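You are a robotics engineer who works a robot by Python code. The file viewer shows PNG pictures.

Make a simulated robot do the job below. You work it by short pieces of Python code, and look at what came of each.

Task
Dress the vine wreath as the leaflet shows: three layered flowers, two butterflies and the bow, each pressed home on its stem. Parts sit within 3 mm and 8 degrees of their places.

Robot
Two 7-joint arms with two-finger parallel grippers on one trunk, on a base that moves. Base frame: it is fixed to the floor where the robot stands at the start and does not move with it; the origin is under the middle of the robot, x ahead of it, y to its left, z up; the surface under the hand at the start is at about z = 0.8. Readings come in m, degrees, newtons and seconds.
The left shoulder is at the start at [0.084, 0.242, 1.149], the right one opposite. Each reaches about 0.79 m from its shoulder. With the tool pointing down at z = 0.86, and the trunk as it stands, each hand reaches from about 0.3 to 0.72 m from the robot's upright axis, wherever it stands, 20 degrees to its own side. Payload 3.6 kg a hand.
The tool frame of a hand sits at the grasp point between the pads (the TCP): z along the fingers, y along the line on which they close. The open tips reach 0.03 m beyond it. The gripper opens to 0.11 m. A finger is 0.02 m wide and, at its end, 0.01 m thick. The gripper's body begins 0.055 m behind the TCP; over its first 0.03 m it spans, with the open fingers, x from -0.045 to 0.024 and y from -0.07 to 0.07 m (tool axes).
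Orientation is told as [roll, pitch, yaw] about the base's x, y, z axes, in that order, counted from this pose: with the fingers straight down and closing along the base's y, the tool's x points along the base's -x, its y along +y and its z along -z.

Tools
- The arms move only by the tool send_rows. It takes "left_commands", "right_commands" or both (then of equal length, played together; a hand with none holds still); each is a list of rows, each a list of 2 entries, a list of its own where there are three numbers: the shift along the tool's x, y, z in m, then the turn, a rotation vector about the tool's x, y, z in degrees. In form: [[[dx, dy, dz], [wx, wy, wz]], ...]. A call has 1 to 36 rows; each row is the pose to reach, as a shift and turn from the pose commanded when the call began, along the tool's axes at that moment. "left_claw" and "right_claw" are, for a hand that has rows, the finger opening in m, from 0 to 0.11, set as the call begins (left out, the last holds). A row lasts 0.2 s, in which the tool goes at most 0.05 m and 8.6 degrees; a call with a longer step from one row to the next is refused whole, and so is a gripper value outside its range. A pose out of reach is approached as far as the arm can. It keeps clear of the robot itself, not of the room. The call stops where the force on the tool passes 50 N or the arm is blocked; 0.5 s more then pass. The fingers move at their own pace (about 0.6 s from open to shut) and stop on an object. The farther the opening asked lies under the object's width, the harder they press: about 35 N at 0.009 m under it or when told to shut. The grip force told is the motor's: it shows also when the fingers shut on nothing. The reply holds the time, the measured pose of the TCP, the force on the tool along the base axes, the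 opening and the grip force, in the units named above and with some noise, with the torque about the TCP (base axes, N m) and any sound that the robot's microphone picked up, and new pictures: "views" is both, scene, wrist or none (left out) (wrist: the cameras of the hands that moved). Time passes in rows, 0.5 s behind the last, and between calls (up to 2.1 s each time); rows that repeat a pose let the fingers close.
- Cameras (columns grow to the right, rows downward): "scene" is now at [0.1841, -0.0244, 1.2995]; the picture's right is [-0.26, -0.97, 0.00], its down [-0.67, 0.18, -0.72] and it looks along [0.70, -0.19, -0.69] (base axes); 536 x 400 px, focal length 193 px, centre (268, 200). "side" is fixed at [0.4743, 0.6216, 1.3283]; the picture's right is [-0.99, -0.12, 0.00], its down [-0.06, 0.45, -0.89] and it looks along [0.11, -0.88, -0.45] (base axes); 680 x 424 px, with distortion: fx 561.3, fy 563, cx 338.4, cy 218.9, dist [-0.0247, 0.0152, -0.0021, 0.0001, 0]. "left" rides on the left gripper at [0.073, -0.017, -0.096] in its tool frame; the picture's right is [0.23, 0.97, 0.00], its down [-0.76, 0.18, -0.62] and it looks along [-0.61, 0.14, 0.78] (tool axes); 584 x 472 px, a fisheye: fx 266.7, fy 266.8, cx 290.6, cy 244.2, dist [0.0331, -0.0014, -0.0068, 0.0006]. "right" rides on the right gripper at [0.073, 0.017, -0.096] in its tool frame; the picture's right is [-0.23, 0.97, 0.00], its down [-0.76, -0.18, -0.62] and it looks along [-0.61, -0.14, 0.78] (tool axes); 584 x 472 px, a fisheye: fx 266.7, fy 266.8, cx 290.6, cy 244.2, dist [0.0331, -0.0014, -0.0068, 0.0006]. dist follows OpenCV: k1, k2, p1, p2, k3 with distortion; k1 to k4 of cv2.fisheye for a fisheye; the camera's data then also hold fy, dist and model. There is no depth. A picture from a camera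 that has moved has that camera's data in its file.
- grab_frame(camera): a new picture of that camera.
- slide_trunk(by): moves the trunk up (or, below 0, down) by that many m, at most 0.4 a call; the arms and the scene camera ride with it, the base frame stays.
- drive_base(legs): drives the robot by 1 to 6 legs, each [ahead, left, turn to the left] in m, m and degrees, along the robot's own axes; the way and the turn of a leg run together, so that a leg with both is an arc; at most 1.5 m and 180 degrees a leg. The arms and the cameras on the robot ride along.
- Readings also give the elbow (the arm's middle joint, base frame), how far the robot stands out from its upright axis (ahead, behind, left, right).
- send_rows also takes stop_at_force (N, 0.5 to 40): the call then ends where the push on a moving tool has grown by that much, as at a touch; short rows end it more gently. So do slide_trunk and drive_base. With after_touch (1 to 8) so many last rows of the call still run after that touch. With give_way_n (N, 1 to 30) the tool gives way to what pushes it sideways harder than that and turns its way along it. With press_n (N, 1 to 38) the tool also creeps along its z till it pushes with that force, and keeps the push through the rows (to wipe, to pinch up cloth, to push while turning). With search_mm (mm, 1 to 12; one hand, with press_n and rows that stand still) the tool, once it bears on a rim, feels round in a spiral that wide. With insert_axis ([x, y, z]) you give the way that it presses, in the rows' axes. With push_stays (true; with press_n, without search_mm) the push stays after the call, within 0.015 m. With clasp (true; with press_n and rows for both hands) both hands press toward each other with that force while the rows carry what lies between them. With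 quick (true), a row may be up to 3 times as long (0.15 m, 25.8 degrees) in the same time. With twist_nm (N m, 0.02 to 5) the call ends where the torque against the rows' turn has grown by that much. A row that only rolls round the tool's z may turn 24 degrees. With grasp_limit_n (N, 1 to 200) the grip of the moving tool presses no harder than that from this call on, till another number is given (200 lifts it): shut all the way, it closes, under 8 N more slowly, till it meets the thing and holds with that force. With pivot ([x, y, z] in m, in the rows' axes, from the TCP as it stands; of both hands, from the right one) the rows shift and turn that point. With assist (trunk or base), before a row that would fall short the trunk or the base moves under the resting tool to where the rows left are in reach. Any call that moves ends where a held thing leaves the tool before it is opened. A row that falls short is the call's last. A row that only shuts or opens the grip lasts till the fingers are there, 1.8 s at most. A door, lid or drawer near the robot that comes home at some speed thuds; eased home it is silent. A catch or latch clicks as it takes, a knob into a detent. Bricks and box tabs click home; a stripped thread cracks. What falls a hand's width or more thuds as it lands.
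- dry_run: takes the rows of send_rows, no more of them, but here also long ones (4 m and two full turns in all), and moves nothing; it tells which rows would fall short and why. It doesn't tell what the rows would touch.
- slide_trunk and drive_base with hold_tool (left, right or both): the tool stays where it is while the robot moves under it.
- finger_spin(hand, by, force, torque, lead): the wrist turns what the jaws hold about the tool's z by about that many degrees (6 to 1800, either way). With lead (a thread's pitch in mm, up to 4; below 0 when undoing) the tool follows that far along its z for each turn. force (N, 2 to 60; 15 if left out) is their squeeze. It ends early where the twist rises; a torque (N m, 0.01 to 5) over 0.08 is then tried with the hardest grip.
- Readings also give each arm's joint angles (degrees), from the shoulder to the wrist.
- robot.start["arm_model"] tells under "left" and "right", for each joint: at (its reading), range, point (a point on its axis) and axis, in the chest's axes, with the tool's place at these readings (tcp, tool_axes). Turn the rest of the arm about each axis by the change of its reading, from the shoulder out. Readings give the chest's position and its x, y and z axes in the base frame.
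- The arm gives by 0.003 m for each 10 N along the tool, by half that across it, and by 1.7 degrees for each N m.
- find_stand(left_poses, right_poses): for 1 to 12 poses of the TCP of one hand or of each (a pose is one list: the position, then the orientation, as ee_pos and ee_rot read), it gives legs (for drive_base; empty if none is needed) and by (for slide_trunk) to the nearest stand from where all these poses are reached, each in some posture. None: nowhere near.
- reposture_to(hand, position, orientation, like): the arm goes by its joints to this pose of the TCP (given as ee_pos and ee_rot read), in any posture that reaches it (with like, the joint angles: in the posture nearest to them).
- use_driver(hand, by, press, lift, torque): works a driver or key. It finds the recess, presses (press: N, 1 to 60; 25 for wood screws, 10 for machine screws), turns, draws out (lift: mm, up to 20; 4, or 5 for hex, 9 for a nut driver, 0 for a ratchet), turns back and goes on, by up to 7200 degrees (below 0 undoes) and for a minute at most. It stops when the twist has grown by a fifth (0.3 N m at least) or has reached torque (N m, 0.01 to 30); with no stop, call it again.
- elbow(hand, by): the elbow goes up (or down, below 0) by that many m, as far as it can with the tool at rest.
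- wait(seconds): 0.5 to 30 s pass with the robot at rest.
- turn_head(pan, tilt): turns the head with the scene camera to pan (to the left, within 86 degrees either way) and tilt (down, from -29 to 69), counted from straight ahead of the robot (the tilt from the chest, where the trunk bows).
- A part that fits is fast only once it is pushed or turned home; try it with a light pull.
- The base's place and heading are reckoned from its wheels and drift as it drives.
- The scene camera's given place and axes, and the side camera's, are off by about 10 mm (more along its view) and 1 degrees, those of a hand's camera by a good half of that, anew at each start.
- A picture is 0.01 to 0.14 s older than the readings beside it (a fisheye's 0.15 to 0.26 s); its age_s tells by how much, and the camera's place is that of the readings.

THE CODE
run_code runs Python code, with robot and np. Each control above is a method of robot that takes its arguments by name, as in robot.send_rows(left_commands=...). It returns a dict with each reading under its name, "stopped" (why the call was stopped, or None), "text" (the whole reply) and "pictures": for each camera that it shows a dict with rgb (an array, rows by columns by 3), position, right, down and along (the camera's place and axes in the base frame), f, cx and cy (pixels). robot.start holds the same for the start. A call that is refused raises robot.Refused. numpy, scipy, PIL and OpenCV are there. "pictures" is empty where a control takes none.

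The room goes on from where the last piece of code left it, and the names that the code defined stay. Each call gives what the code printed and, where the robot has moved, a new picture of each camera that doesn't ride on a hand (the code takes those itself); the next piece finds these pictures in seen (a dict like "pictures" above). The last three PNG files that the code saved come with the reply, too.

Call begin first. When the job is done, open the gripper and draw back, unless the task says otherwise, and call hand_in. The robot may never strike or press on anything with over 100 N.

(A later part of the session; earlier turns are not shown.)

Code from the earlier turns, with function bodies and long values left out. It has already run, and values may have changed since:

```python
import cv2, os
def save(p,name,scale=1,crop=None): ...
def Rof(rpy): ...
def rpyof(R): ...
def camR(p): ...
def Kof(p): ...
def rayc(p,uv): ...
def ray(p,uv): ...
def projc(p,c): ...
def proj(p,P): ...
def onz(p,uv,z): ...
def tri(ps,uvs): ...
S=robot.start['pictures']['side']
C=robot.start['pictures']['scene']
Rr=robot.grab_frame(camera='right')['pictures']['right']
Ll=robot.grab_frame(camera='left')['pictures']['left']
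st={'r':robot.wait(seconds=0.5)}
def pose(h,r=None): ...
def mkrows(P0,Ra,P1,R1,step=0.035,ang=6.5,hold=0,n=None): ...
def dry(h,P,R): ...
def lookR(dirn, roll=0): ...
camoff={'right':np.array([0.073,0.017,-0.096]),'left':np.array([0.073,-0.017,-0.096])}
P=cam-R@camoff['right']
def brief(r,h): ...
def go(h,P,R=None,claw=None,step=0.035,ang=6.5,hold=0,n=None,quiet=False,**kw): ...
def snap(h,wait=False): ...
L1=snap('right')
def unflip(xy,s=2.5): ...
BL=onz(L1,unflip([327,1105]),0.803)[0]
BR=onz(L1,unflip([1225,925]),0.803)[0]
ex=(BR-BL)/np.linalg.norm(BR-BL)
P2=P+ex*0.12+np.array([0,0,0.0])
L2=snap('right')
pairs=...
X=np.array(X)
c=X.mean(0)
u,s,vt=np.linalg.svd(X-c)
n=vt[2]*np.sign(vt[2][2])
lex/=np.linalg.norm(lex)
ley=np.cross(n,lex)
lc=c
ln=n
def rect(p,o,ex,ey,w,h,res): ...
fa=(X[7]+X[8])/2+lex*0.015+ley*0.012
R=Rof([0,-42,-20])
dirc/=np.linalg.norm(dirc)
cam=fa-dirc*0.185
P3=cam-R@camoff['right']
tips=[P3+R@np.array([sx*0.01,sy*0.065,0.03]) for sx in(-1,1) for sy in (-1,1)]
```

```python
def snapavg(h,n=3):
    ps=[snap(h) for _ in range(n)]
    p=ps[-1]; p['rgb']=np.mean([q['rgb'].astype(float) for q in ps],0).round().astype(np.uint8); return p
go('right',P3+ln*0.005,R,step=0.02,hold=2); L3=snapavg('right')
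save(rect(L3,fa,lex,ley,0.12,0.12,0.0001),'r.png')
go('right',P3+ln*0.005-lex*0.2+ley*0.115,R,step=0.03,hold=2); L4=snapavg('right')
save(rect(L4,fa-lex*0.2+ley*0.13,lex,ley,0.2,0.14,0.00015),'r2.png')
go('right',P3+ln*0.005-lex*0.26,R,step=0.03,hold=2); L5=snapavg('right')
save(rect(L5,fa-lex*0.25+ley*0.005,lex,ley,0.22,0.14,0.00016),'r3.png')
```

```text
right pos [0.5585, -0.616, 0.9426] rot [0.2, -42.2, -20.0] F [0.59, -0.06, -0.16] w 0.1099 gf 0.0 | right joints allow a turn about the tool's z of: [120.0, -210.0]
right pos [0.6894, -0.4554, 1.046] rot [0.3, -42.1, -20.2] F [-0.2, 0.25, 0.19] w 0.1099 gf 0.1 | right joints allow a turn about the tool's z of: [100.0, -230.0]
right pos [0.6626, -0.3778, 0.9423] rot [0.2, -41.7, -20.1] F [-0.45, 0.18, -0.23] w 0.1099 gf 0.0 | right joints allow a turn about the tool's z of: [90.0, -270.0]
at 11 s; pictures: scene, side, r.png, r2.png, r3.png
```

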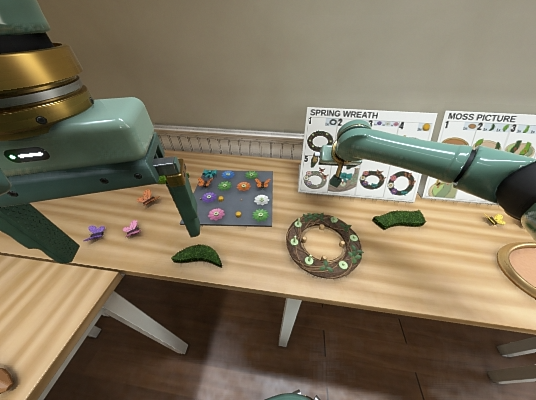

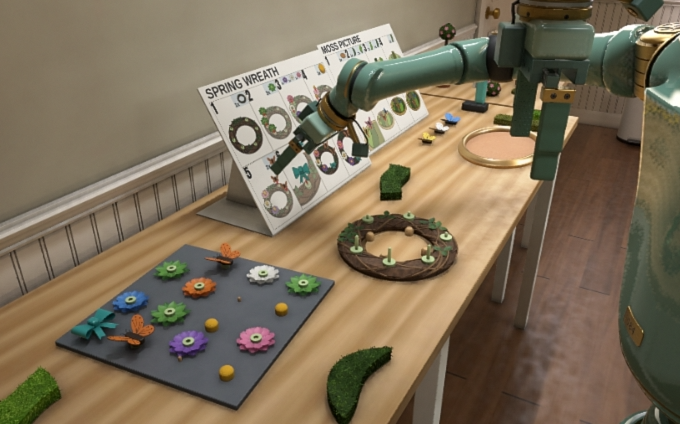

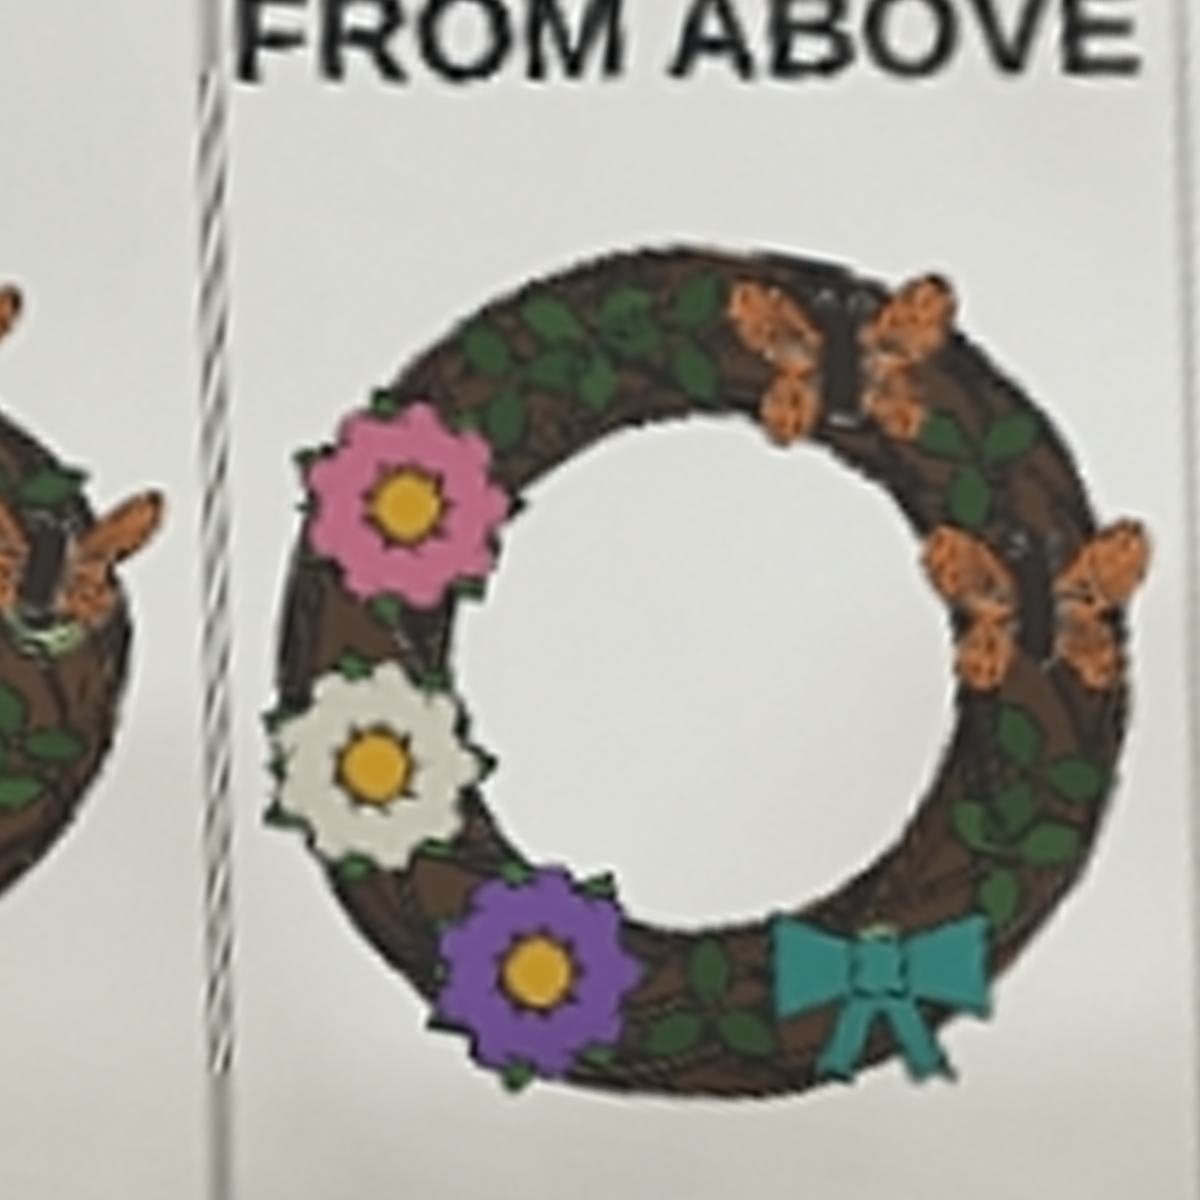

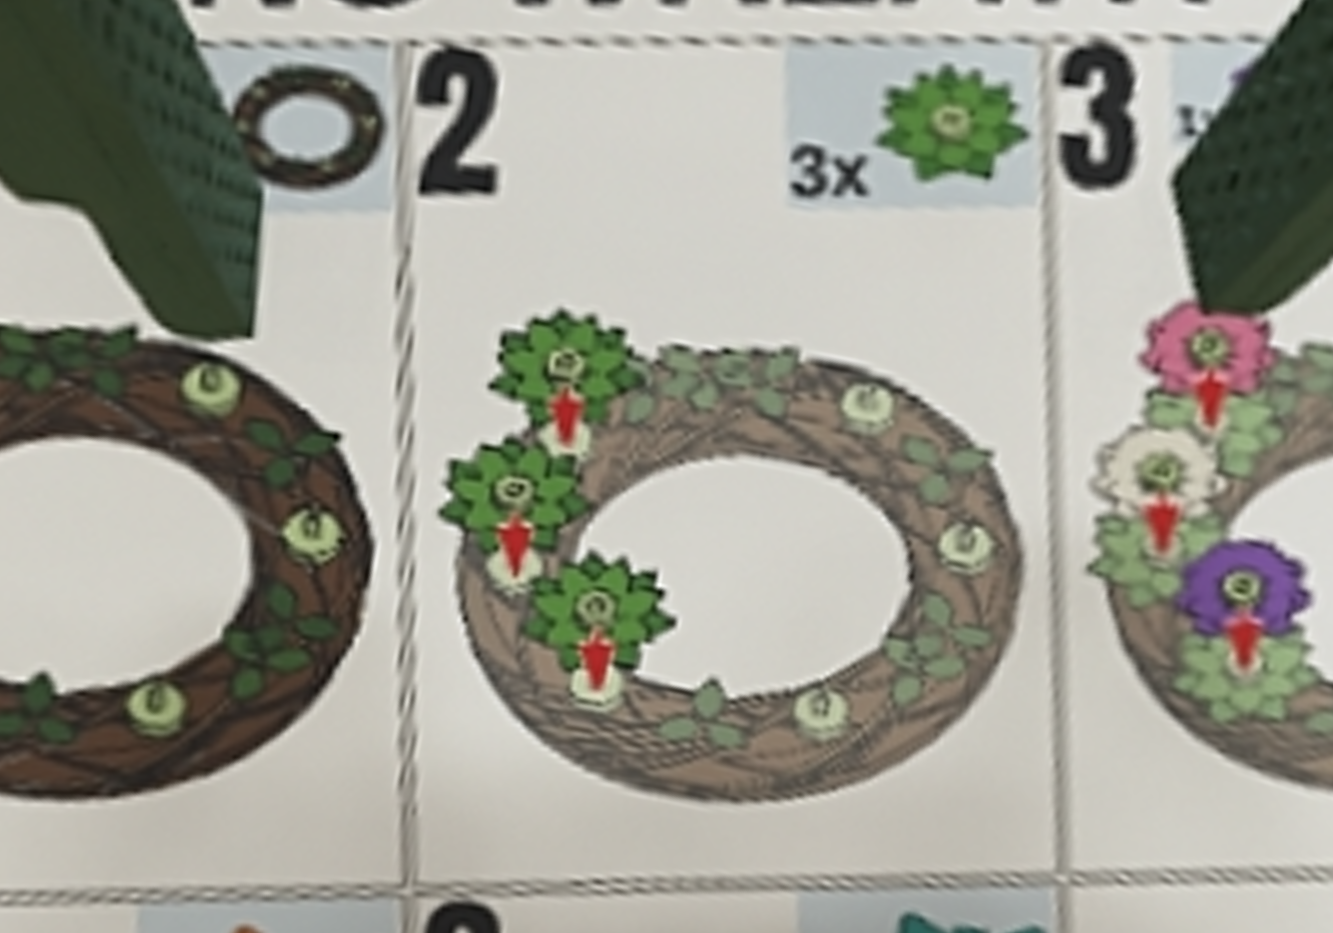

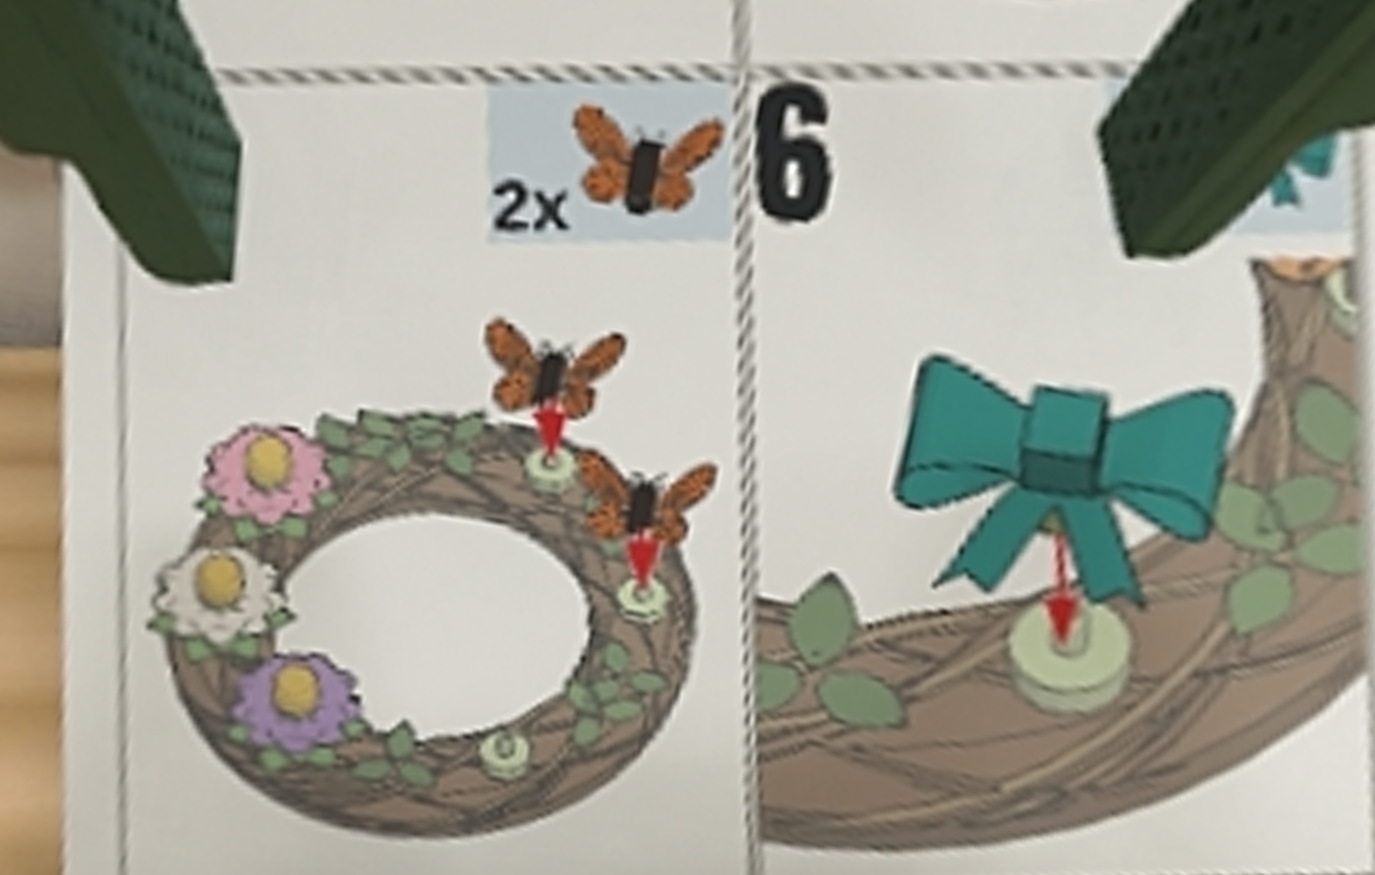

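```python
go('right',pose('right')[0]+ln*0.1,hold=0)
go('right',[0.46,-0.28,0.97],Rof([0,0,-24]),hold=2); W1=snapavg('right')
save(W1['rgb'][::-1,::-1].copy(),'r.png',2.5)
nt=np.array([0.916,-0.401,0]); tt=np.array([0.401,0.916,0])
def nt_(P): P=np.atleast_2d(P); return np.c_[P@nt,P@tt]
print('side table',nt_(onz(C,[[123,271],[35,398]],0.8)))
print('leg feet',nt_(onz(C,[[285,346],[184,353]],0.0)),'leg top',nt_(onz(C,[[294,300]],0.5)))
print(st['r']['text'])
```

```text
right pos [0.5809, -0.3434, 0.989] rot [0.2, -41.8, -20.1] F [0.4, 0.3, 0.1] w 0.1099 gf 0.0 | right joints allow a turn about the tool's z of: [70.0, -280.0]
right pos [0.4602, -0.2785, 0.9705] rot [-0.1, 0.0, -23.9] F [-0.95, 0.12, -0.08] w 0.1099 gf 0.0 | right joints allow a turn about the tool's z of: [60.0, -320.0]
side table [[0.3618 0.4752]
 [0.1205 0.4682]]
leg feet [[ 0.3999 -0.0086]
 [ 0.2897  0.5204]] leg top [[ 0.464  -0.0076]]
clock: 13.7
left_ee_pos: [0.3403, 0.073, 1.1513]
left_ee_rot: [0.1, 0.1, -0.1]
left_contact_force: [0.7, 0.2, -0.7]
left_mean force: [0.05, 0.1, -0.14]
left_moment: [0.0, -0.01, 0.0]
left_grip_width: 0.1099
left_finger_force: 0.1
left_joint angles: [141.4, 27.4, -94.5, 117.5, 162.3, -105.2, 120.7]
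left_elbow: [0.3056, 0.361, 1.3378]
right_ee_pos: [0.4602, -0.2785, 0.9705]
right_ee_rot: [-0.1, 0.0, -23.9]
right_contact_force: [-0.1, 0.2, 0.4]
right_mean force: [-0.95, 0.12, -0.08]
right_moment: [0.03, -0.02, 0.01]
right_grip_width: 0.1099
right_finger_force: 0.0
right_joint angles: [101.9, 59.5, -89.8, 113.8, 127.3, -111.1, 114.3]
right_elbow: [0.2686, -0.4962, 1.1527]
right joints allow a turn about the tool's z of: [60.0, -320.0]
trunk travel left (down, up): [-0.266, 0.497]
robot x, y, heading: [0.0026, -0.0022, -0.2]
stands out: [0.514, 0.27, 0.418, 0.561]
chest position: [0.0653, 0.0001, 1.1534]
chest axes: [[0.9836, 0.0, -0.1802], [0.0, 1.0, 0.0002], [0.1802, -0.0002, 0.9836]]
head pan, tilt: [-15.1, 43.7]
at 14 s; pictures: scene, side, r.png
```

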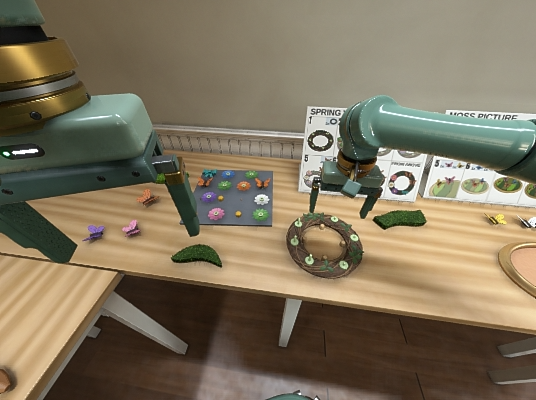

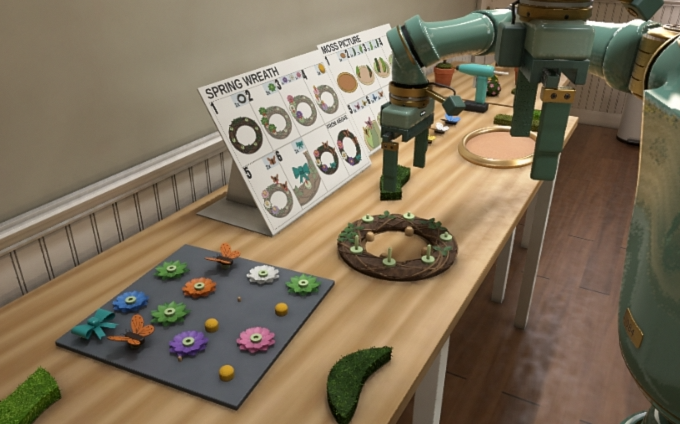

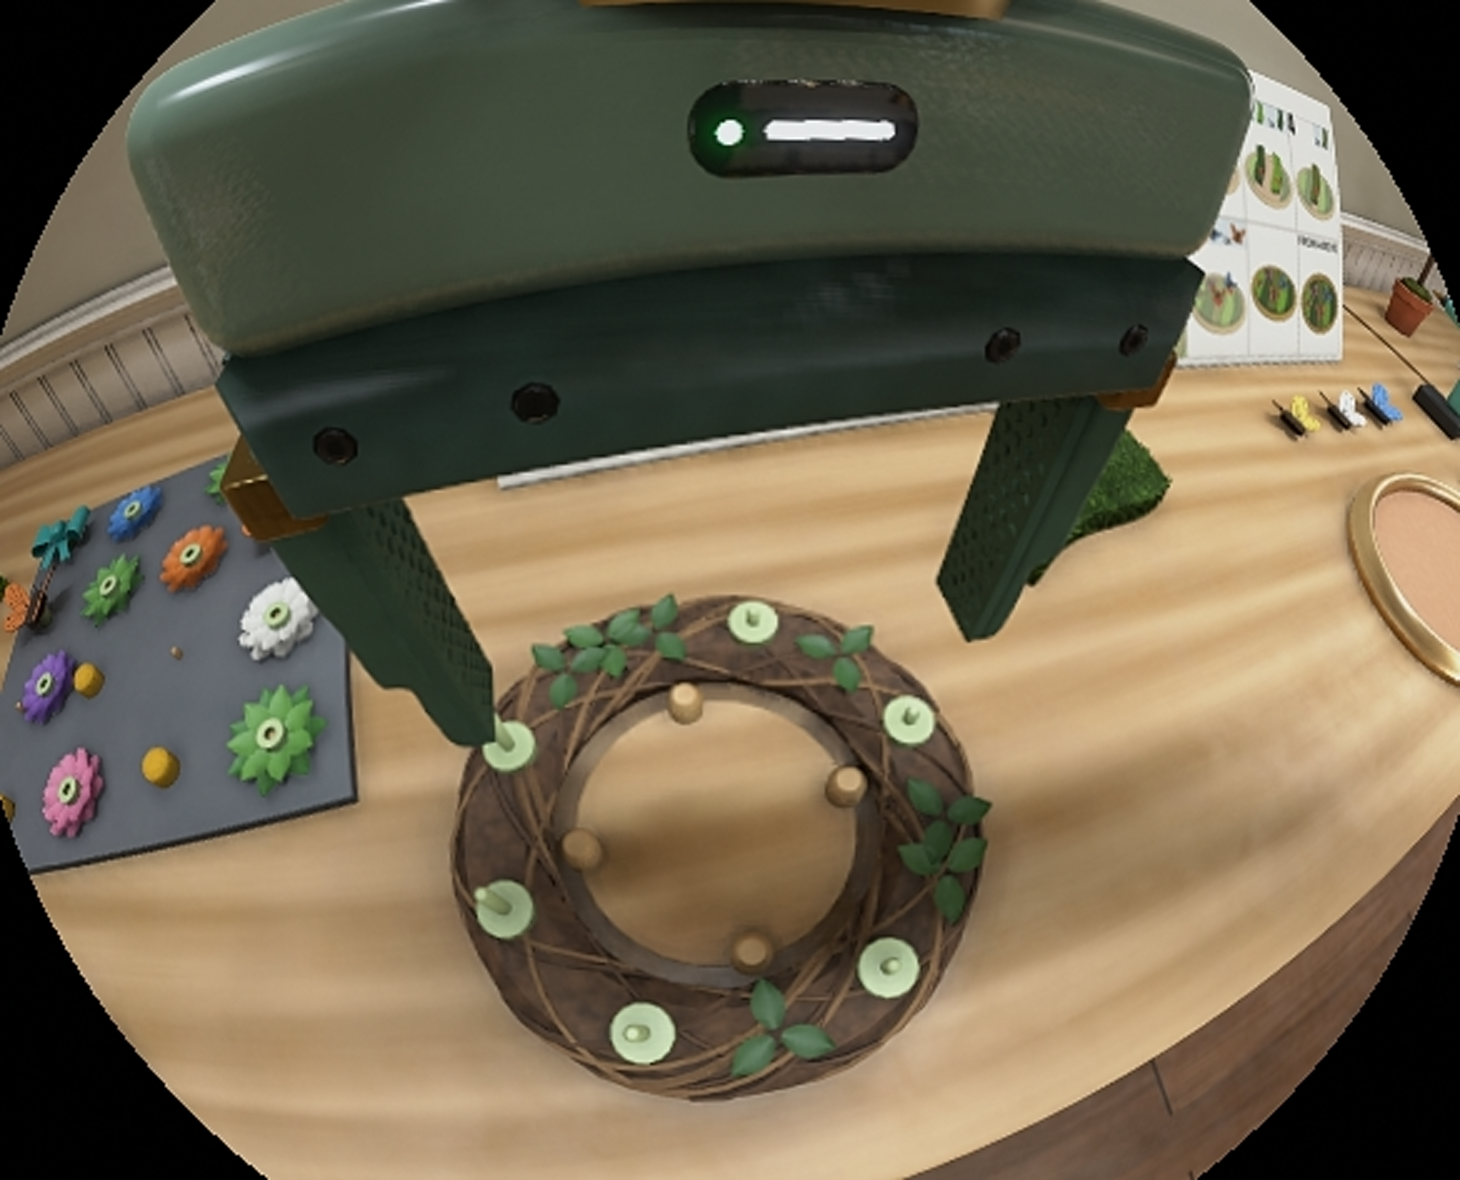

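```python
side_px=dict(G1=(303,285),white=(262,273),B1=(225,262),G2=(171,269),orange=(199,287),blue=(130,301),G3=(170,313),bow=(95,324),B2=(135,337),purple=(188,343),pink=(256,339),Y1=(281,309),Y2=(211,325),Y3=(227,373))
w1_px=dict(G1=(271,733),white=(277,616),orange=(190,554),blue=(132,510),G3=(111,585),bow=(60,533),purple=(46,685),pink=(69,791),Y1=(159,765),Y2=(87,678))
rough={}
for k,v in side_px.items():
    rough[k]=onz(S,v,0.822)[0]
    s=''
    if k in w1_px: s=str(tri([S,W1],[v,unflip(w1_px[k])]))+str(onz(W1,unflip(w1_px[k]),0.822))
    print(k,rough[k],nt_(rough[k]),s)
st_px=dict(pink=(510,746),white=(505,909),purple=(643,1033),bow=(888,967),b2=(909,720),b1=(753,622))
s_px=dict(pink=(356,249),white=(389,261),purple=(428,258),bow=(446,236),b2=(409,215),b1=(368,218))
stem0={}
for k in st_px:
    print(k,tri([S,W1],[s_px[k],unflip(st_px[k])])); stem0[k]=onz(W1,unflip(st_px[k]),0.825)[0]
for h in('right','left'):
  for yaw in (-24,0,20):
    ps=[[*rough[k][:2],0.845,0,0,yaw] for k in('G2','bow','B2','Y3','G1')]+[[*rough['bow'][:2],0.92,0,0,yaw]]+[[*stem0[k][:2],0.86,0,0,-24] for k in('purple','bow','b2')]
    r=robot.find_stand(**{h+'_poses':ps}); print(h,yaw,r['text'])
```

```text
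G1 [ 0.6244 -0.1241  0.822 ] [[0.6217 0.1367]] (array([ 0.6185, -0.1247,  0.8158]), [array([3.8, 3.2]), array([1.9, 6.5])])[[ 0.6033 -0.1276  0.822 ]]
white [ 0.6988 -0.1508  0.822 ] [[0.7006 0.142 ]] (array([ 0.6903, -0.1451,  0.8166]), [array([4.4, 4.9]), array([1.9, 7.8])])[[ 0.6687 -0.1471  0.822 ]]
B1 [ 0.7708 -0.1771  0.822 ] [[0.7771 0.1468]] 
G2 [ 0.8549 -0.1435  0.822 ] [[0.8406 0.2113]] 
orange [ 0.7892 -0.0974  0.822 ] [[0.762  0.2273]] (array([ 0.7828, -0.0934,  0.816 ]), [array([3.5, 4.8]), array([1.3, 5.8])])[[ 0.7578 -0.0983  0.822 ]]
blue [ 0.8823 -0.0465  0.822 ] [[0.8268 0.3112]] (array([ 0.8758, -0.0421,  0.8156]), [array([3.4, 5.4]), array([1. , 5.2])])[[ 0.8447 -0.0502  0.822 ]]
G3 [ 0.8088 -0.025   0.822 ] [[0.7509 0.3014]] (array([ 0.8037, -0.0236,  0.8146]), [array([3.6, 4.8]), array([1.2, 5.2])])[[ 0.7765 -0.0329  0.822 ]]
bow [0.9073 0.0147 0.822 ] [[0.8252 0.3773]] (array([0.894 , 0.0286, 0.8242]), [array([3.6, 5.5]), array([1. , 4.8])])[[0.8787 0.0256 0.822 ]]
B2 [0.8362 0.0352 0.822 ] [[0.7518 0.3675]] 
purple [0.7572 0.038  0.822 ] [[0.6784 0.3385]] (array([0.7517, 0.0387, 0.8146]), [array([4.3, 4.9]), array([1.4, 5.5])])[[0.7274 0.0265 0.822 ]]
pink [0.6656 0.0175 0.822 ] [[0.6027 0.283 ]] (array([0.6595, 0.0173, 0.8155]), [array([4.6, 4. ]), array([1.7, 6.1])])[[0.6416 0.0079 0.822 ]]
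Y1 [ 0.6458 -0.056   0.822 ] [[0.614  0.2077]] (array([ 0.639 , -0.0547,  0.8166]), [array([4.4, 3.8]), array([1.9, 6.7])])[[ 0.6226 -0.0601  0.822 ]]
Y2 [ 0.7384 -0.005   0.822 ] [[0.6784 0.2916]] (array([ 0.732 , -0.0028,  0.8158]), [array([4.3, 4.7]), array([1.5, 6. ])])[[ 0.7098 -0.0119  0.822 ]]
Y3 [0.6857 0.089  0.822 ] [[0.5924 0.3565]] 
pink (array([ 0.5408, -0.227 ,  0.8298]), [array([4.4, 3. ]), array([3.1, 8.6])])
white (array([ 0.4824, -0.1942,  0.8322]), [array([4.1, 1.7]), array([3.4, 7.6])])
purple (array([ 0.4186, -0.2108,  0.8351]), [array([3.1, 0.5]), array([3.2, 5.6])])
bow (array([ 0.3867, -0.2849,  0.8401]), [array([2.2, 0.1]), array([2.9, 3.7])])
b2 (array([ 0.4513, -0.3535,  0.8417]), [array([3.6, 1.4]), array([3.7, 6.6])])
b1 (array([ 0.5286, -0.3395,  0.8342]), [array([3.9, 2.9]), array([2.9, 8.2])])
right -24 legs: [[0.225, 0.225, 0.0], [0.0, 0.0, 30.0]]
by: 0.0
right 0 legs: [[0.225, 0.225, 0.0], [0.0, 0.0, 30.0]]
by: 0.0
right 20 legs: [[0.225, 0.225, 0.0], [0.0, 0.0, 30.0]]
by: 0.0
left -24 legs: [[0.15, 0.075, 0.0], [0.0, 0.0, -60.0]]
by: -0.2
left 0 legs: [[0.15, 0.075, 0.0], [0.0, 0.0, -60.0]]
by: -0.2
left 20 legs: [[0.15, 0.075, 0.0], [0.0, 0.0, -60.0]]
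by: -0.2
at 14 s; pictures: scene, side
```

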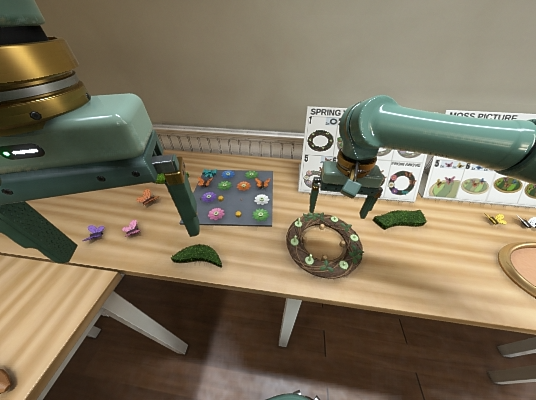

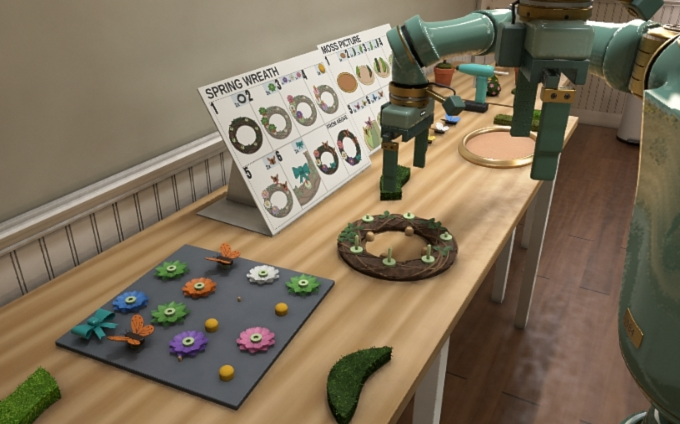

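```python
for z in (0.05,0.15,0.3):
    print(z,onz(Rr,np.array([[600,63],[555,52],[775,44],[680,60]])/2,z)[:,:2].tolist(), onz(Ll,np.array([[478,56],[447,33],[652,90],[692,82]])/2,z)[:,:2].round(3).tolist())
r=robot.turn_head(pan=0,tilt=69); st['r']=r
save(r['pictures']['scene'],'s.png',2.5); Cd=r['pictures']['scene']
go('left',[0.40,0.16,1.12],Rof([0,45,0]),hold=2); Lb=snap('left'); save(Lb,'l.png',2)
```

```text
0.05 [[0.17638771537320166, -0.15903724683250295], [0.13462485212405392, -0.23662322094540159], [0.18339579143317078, 0.18922278552218275], [0.19757656842675697, -0.007072311489049854]] [[0.16, -0.183], [0.118, -0.257], [0.157, 0.177], [0.116, 0.251]]
0.15 [[0.18649541513765652, -0.164602737463175], [0.14841242352910688, -0.2353523406083321], [0.1928859851565675, 0.15297088795216052], [0.20581724439585053, -0.026027962957104273]] [[0.169, -0.163], [0.131, -0.231], [0.167, 0.166], [0.129, 0.234]]
0.3 [[0.20165696478433887, -0.17295097340918306], [0.16909378063668634, -0.23344602010272789], [0.20712127574166256, 0.09859304159712706], [0.21817825834949095, -0.054461440159186025]] [[0.183, -0.133], [0.149, -0.192], [0.181, 0.151], [0.148, 0.21]]
left pos [0.3462, 0.0794, 1.1483] rot [-0.5, 2.4, 0.1] F [0.0, 0.2, 1.6] w 0.1099 gf 0.1 | left hand out of reach, approached as far as the arm can: row 1 (row 1: joint 5 at its end (1 is at the shoulder); short by 0.008 m and 4.0 degrees) ; left joints allow a turn about the tool's z of: [300.0, -50.0]
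at 16 s; pictures: scene, side, s.png, l.png
```

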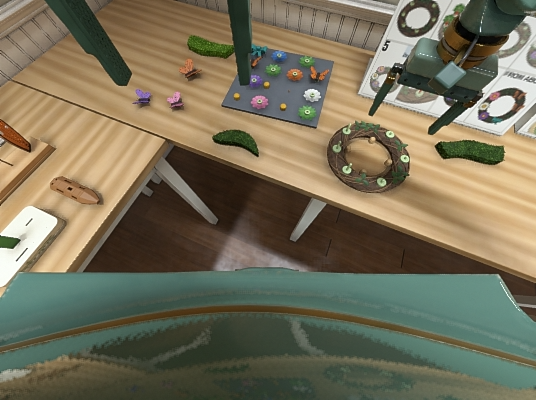

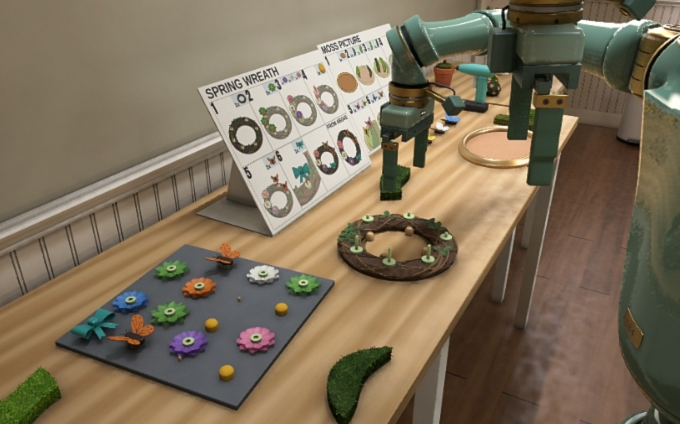

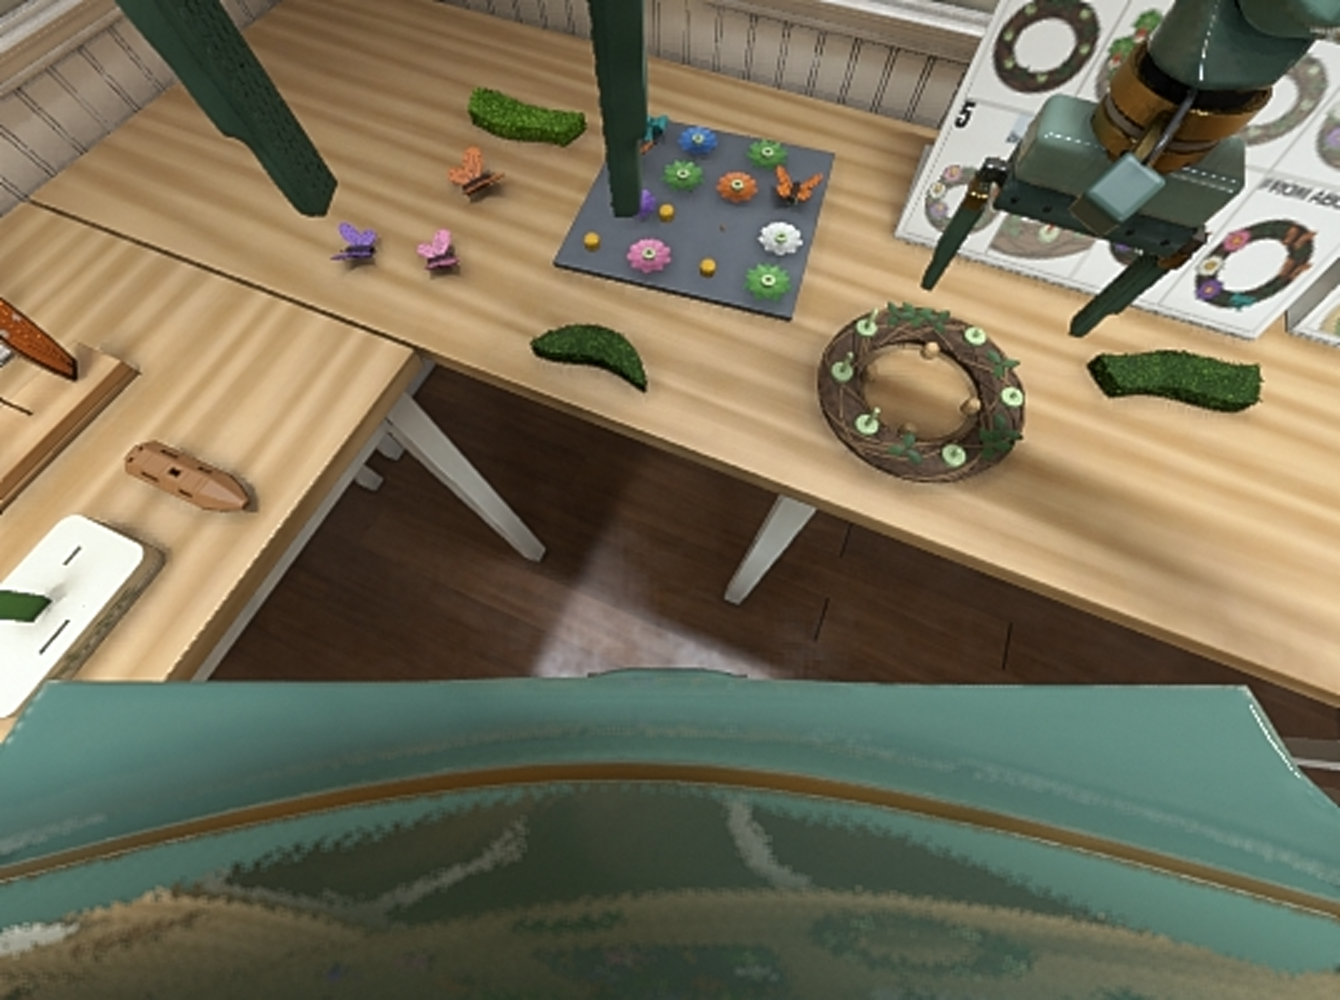

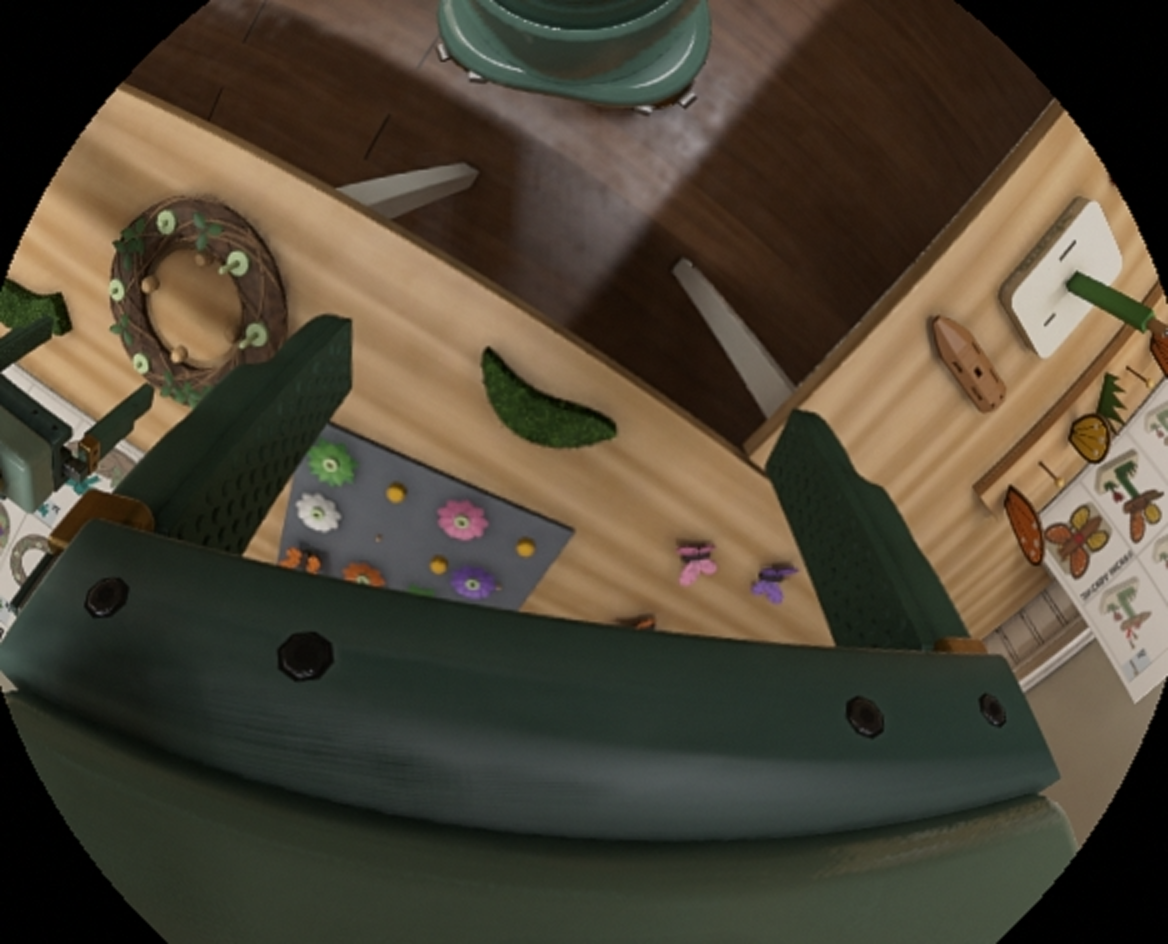

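```python
st['r']=robot.turn_head(pan=-20,tilt=48)
go('right',[0.44,-0.33,1.02],Rof([0,0,-110]))
print(dry('right',[0.36,-0.36,0.99],Rof([0,-20,-215])))
print(dry('right',[0.40,-0.40,0.99],Rof([0,0,-215])))
```

```text
right pos [0.4423, -0.3296, 1.0177] rot [0.0, 0.3, -106.7] F [0.3, 0.5, 0.1] w 0.1099 gf 0.1 | right hand out of reach, approached as far as the arm can: row 14 (row 14: joint 3, 7 at its end (1 is at the shoulder); short by 0.004 m and 4.0 degrees) ; right joints allow a turn about the tool's z of: [0.0, -360.0]
right hand would fall short: row 1, 2, 3, 4, 5, 6, 7, 8, 9, 10, 11 (row 1: joint 3, 7 at its end (1 is at the shoulder); short by 0.009 m and 10.0 degrees; another posture of the arm reaches the last pose; with assist the robot looks for a place from which the rows are in reach)
right hand would fall short: row 1, 2, 3, 4, 5, 6, 7, 8, 9, 10, 11 (row 1: joint 3, 7 at its end (1 is at the shoulder); short by 0.008 m and 10.0 degrees; another posture of the arm reaches the last pose; with assist the robot looks for a place from which the rows are in reach)
at 20 s; pictures: scene, side
```

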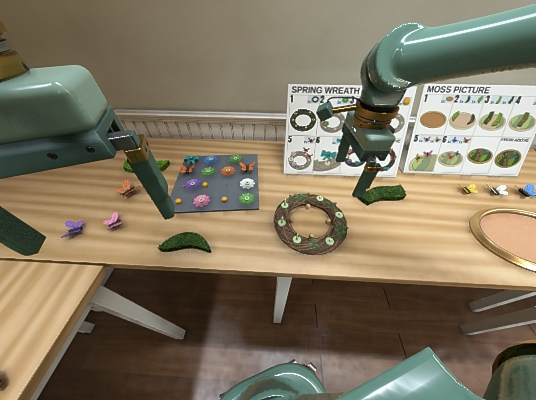

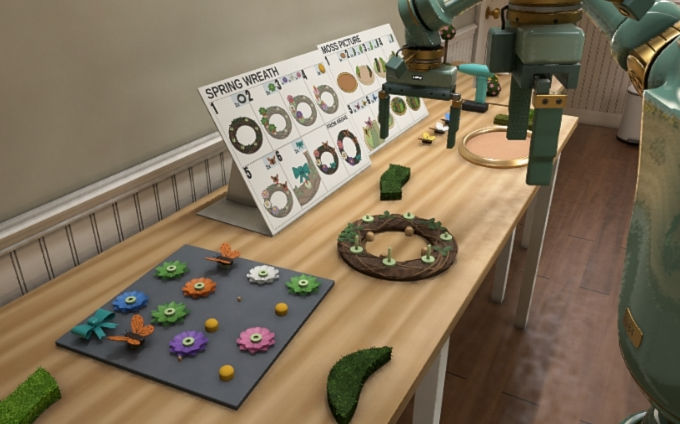

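```python
go('right',[0.44,-0.33,1.02],Rof([0,0,0]))
go('right',[0.42,-0.36,1.0],Rof([0,0,110]),hold=2)
B1=snap('right'); save(B1['rgb'][::-1,::-1].copy(),'r.png',2)
print(dry('right',[0.36,-0.36,0.99],Rof([0,-20,125])))
print(st['r']['right_joint angles'])
```

```text
right pos [0.439, -0.3312, 1.0204] rot [0.2, 0.1, 0.3] F [-0.7, 0.3, -0.2] w 0.1099 gf 0.0 | right joints allow a turn about the tool's z of: [100.0, -290.0]
right pos [0.4224, -0.3588, 0.9993] rot [0.2, 0.1, 109.9] F [0.47, -0.18, 0.05] w 0.1099 gf 0.0 | right joints allow a turn about the tool's z of: [210.0, -150.0]
every row is in reach
[109.2, 74.4, -94.1, 117.9, 132.2, -114.3, -28.5]
at 28 s; pictures: scene, side, r.png
```

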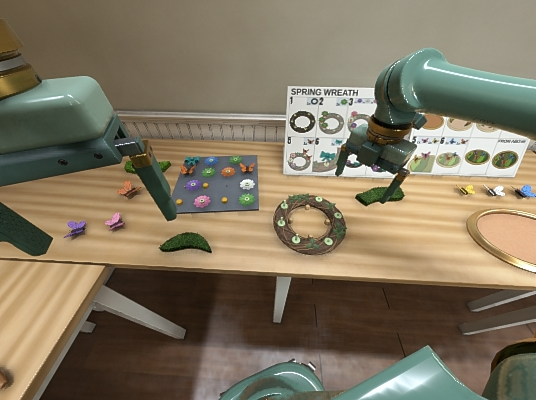

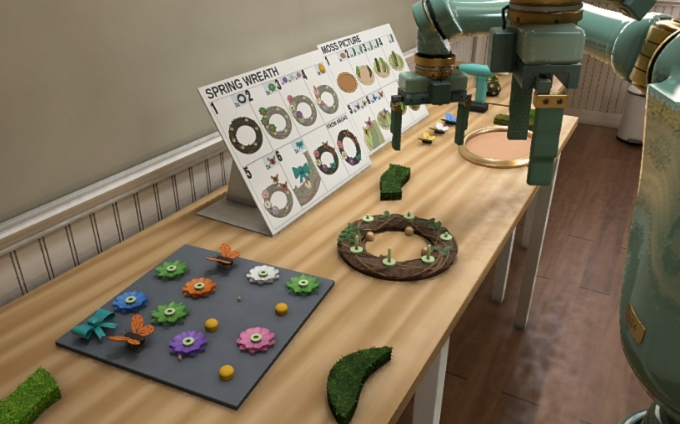

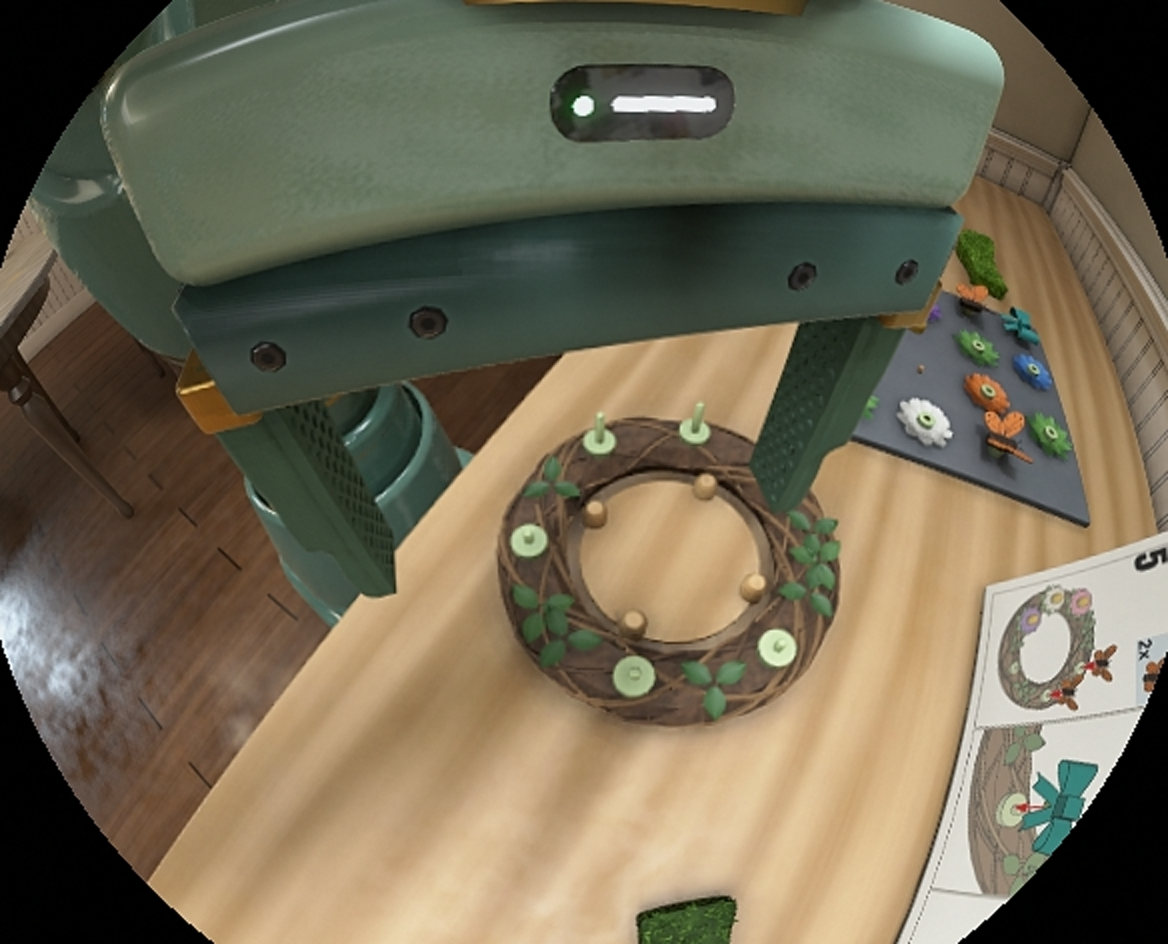

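```python
print(dry('right',[0.33,-0.33,0.98],Rof([0,-35,125])))
go('right',[0.33,-0.33,0.98],Rof([0,-35,125]),hold=2)
B2=snap('right'); save(B2['rgb'][::-1,::-1].copy(),'r.png',2.5); print(B2['position'])
```

```text
every row is in reach
right pos [0.3269, -0.3286, 0.9814] rot [-0.3, -34.9, 124.7] F [0.06, 0.15, -0.43] w 0.1099 gf 0.0 | right joints allow a turn about the tool's z of: [230.0, -110.0]
[ 0.3783 -0.4332  1.0176]
at 30 s; pictures: scene, side, r.png
```

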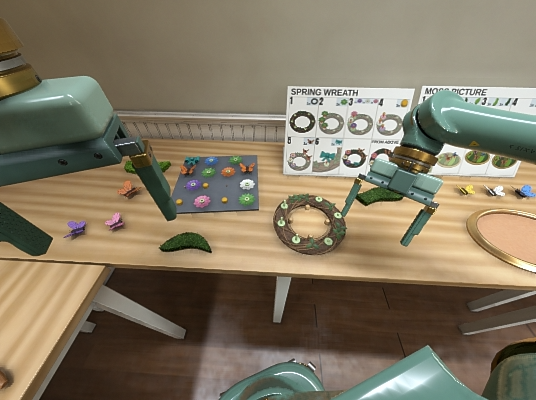

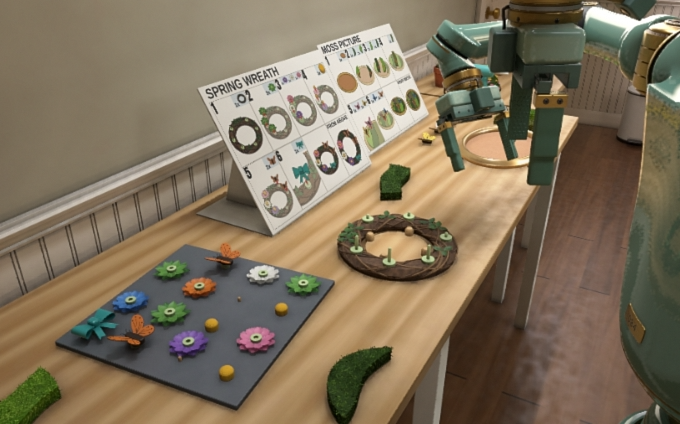

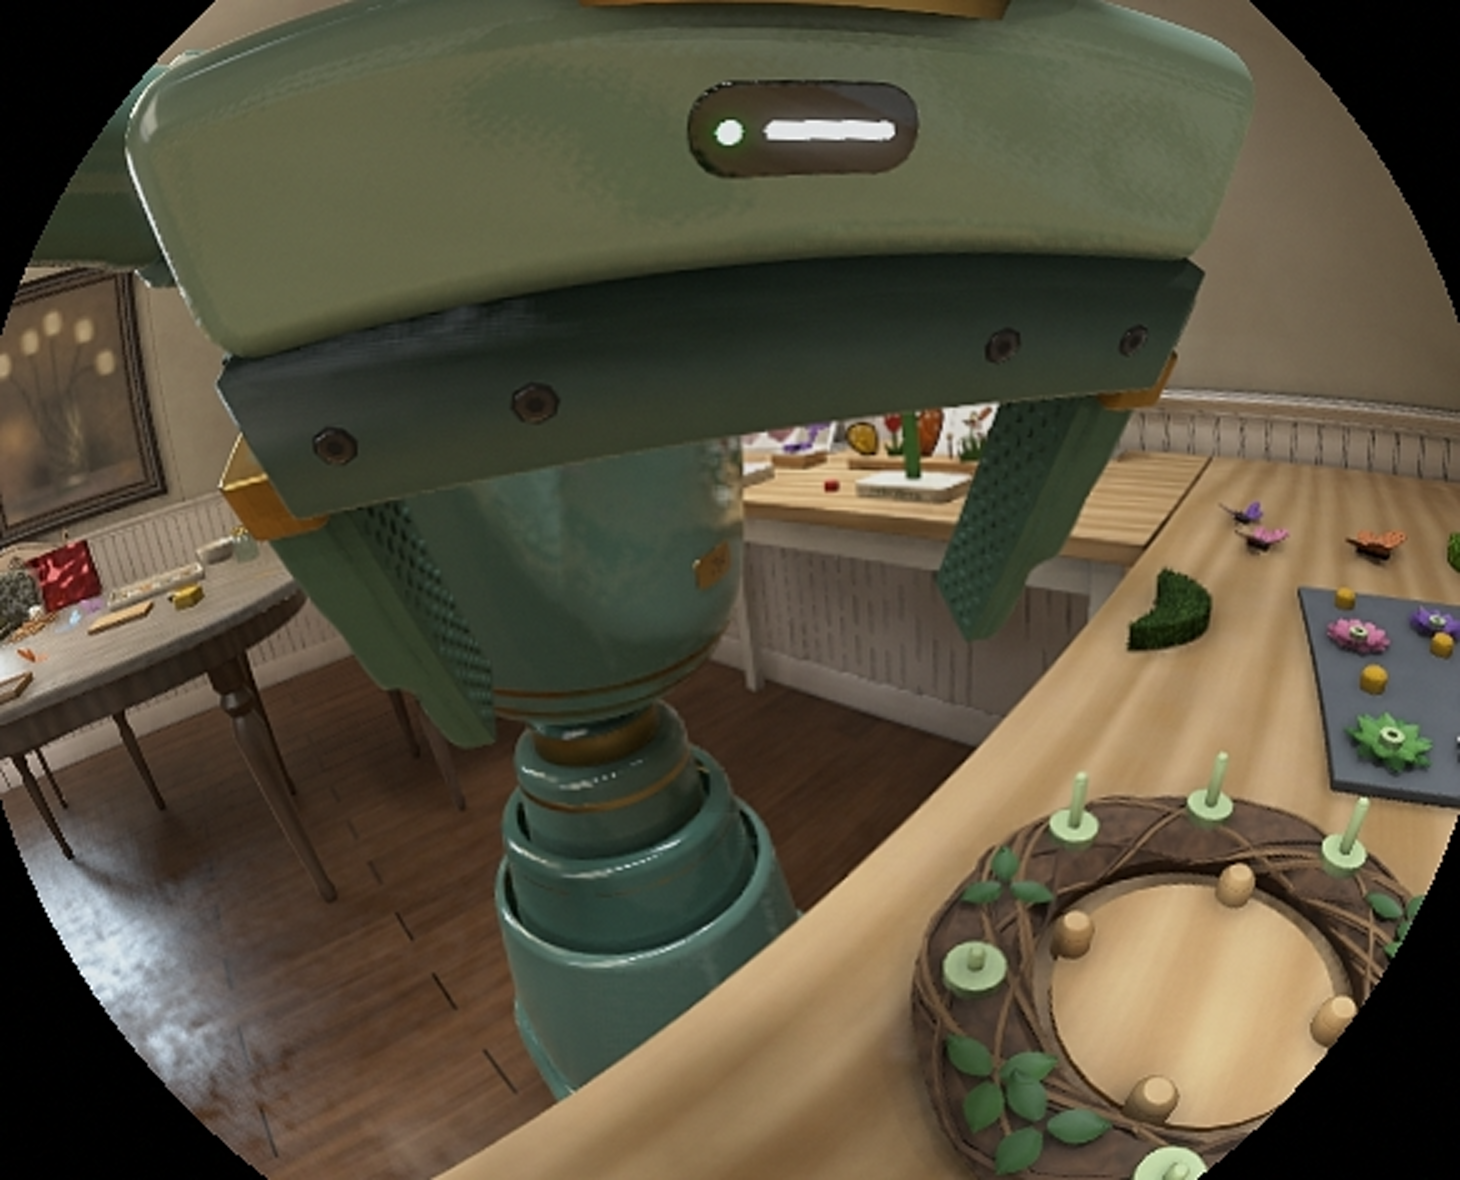

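```python
for q in [(741,440),(743,520),(740,600),(712,665),(685,720),(735,790),(775,845),(800,912),(497,900),(520,745),(515,1020)]:
    d=ray(B2,unflip(q))[0]; o=B2['position']; s=-(o[:2]@d[:2])/(d[:2]@d[:2]); X=o+s*d; print(q,X,np.linalg.norm(X[:2]).round(3))
print('edge',nt_(onz(B2,[unflip(q) for q in[(450,1175),(800,915),(1140,560)]],0.803)))
print('side edge',nt_(onz(B2,[unflip(q) for q in[(750,510),(1130,548)]],0.803)))
```

```text
(741, 440) [0.1577 0.0692 0.9576] 0.172
(743, 520) [0.1508 0.0684 0.8898] 0.166
(740, 600) [0.1392 0.0666 0.8176] 0.154
(712, 665) [0.1059 0.0587 0.755 ] 0.121
(685, 720) [0.0738 0.0468 0.6985] 0.087
(735, 790) [0.1095 0.0597 0.6115] 0.125
(775, 845) [0.1429 0.0672 0.5375] 0.158
(800, 912) [0.1625 0.0697 0.4347] 0.177
(497, 900) [-0.0824 -0.1221  0.5557] 0.147
(520, 745) [-0.0488 -0.0551  0.7112] 0.074
(515, 1020) [-0.0933 -0.1627  0.39  ] 0.188
edge [[ 0.3816 -0.2775]
 [ 0.3744 -0.1087]
 [ 0.3653  0.4158]]
side edge [[-0.2042  0.423 ]
 [ 0.345   0.4515]]
at 30 s; pictures: none, as the robot has not moved
```

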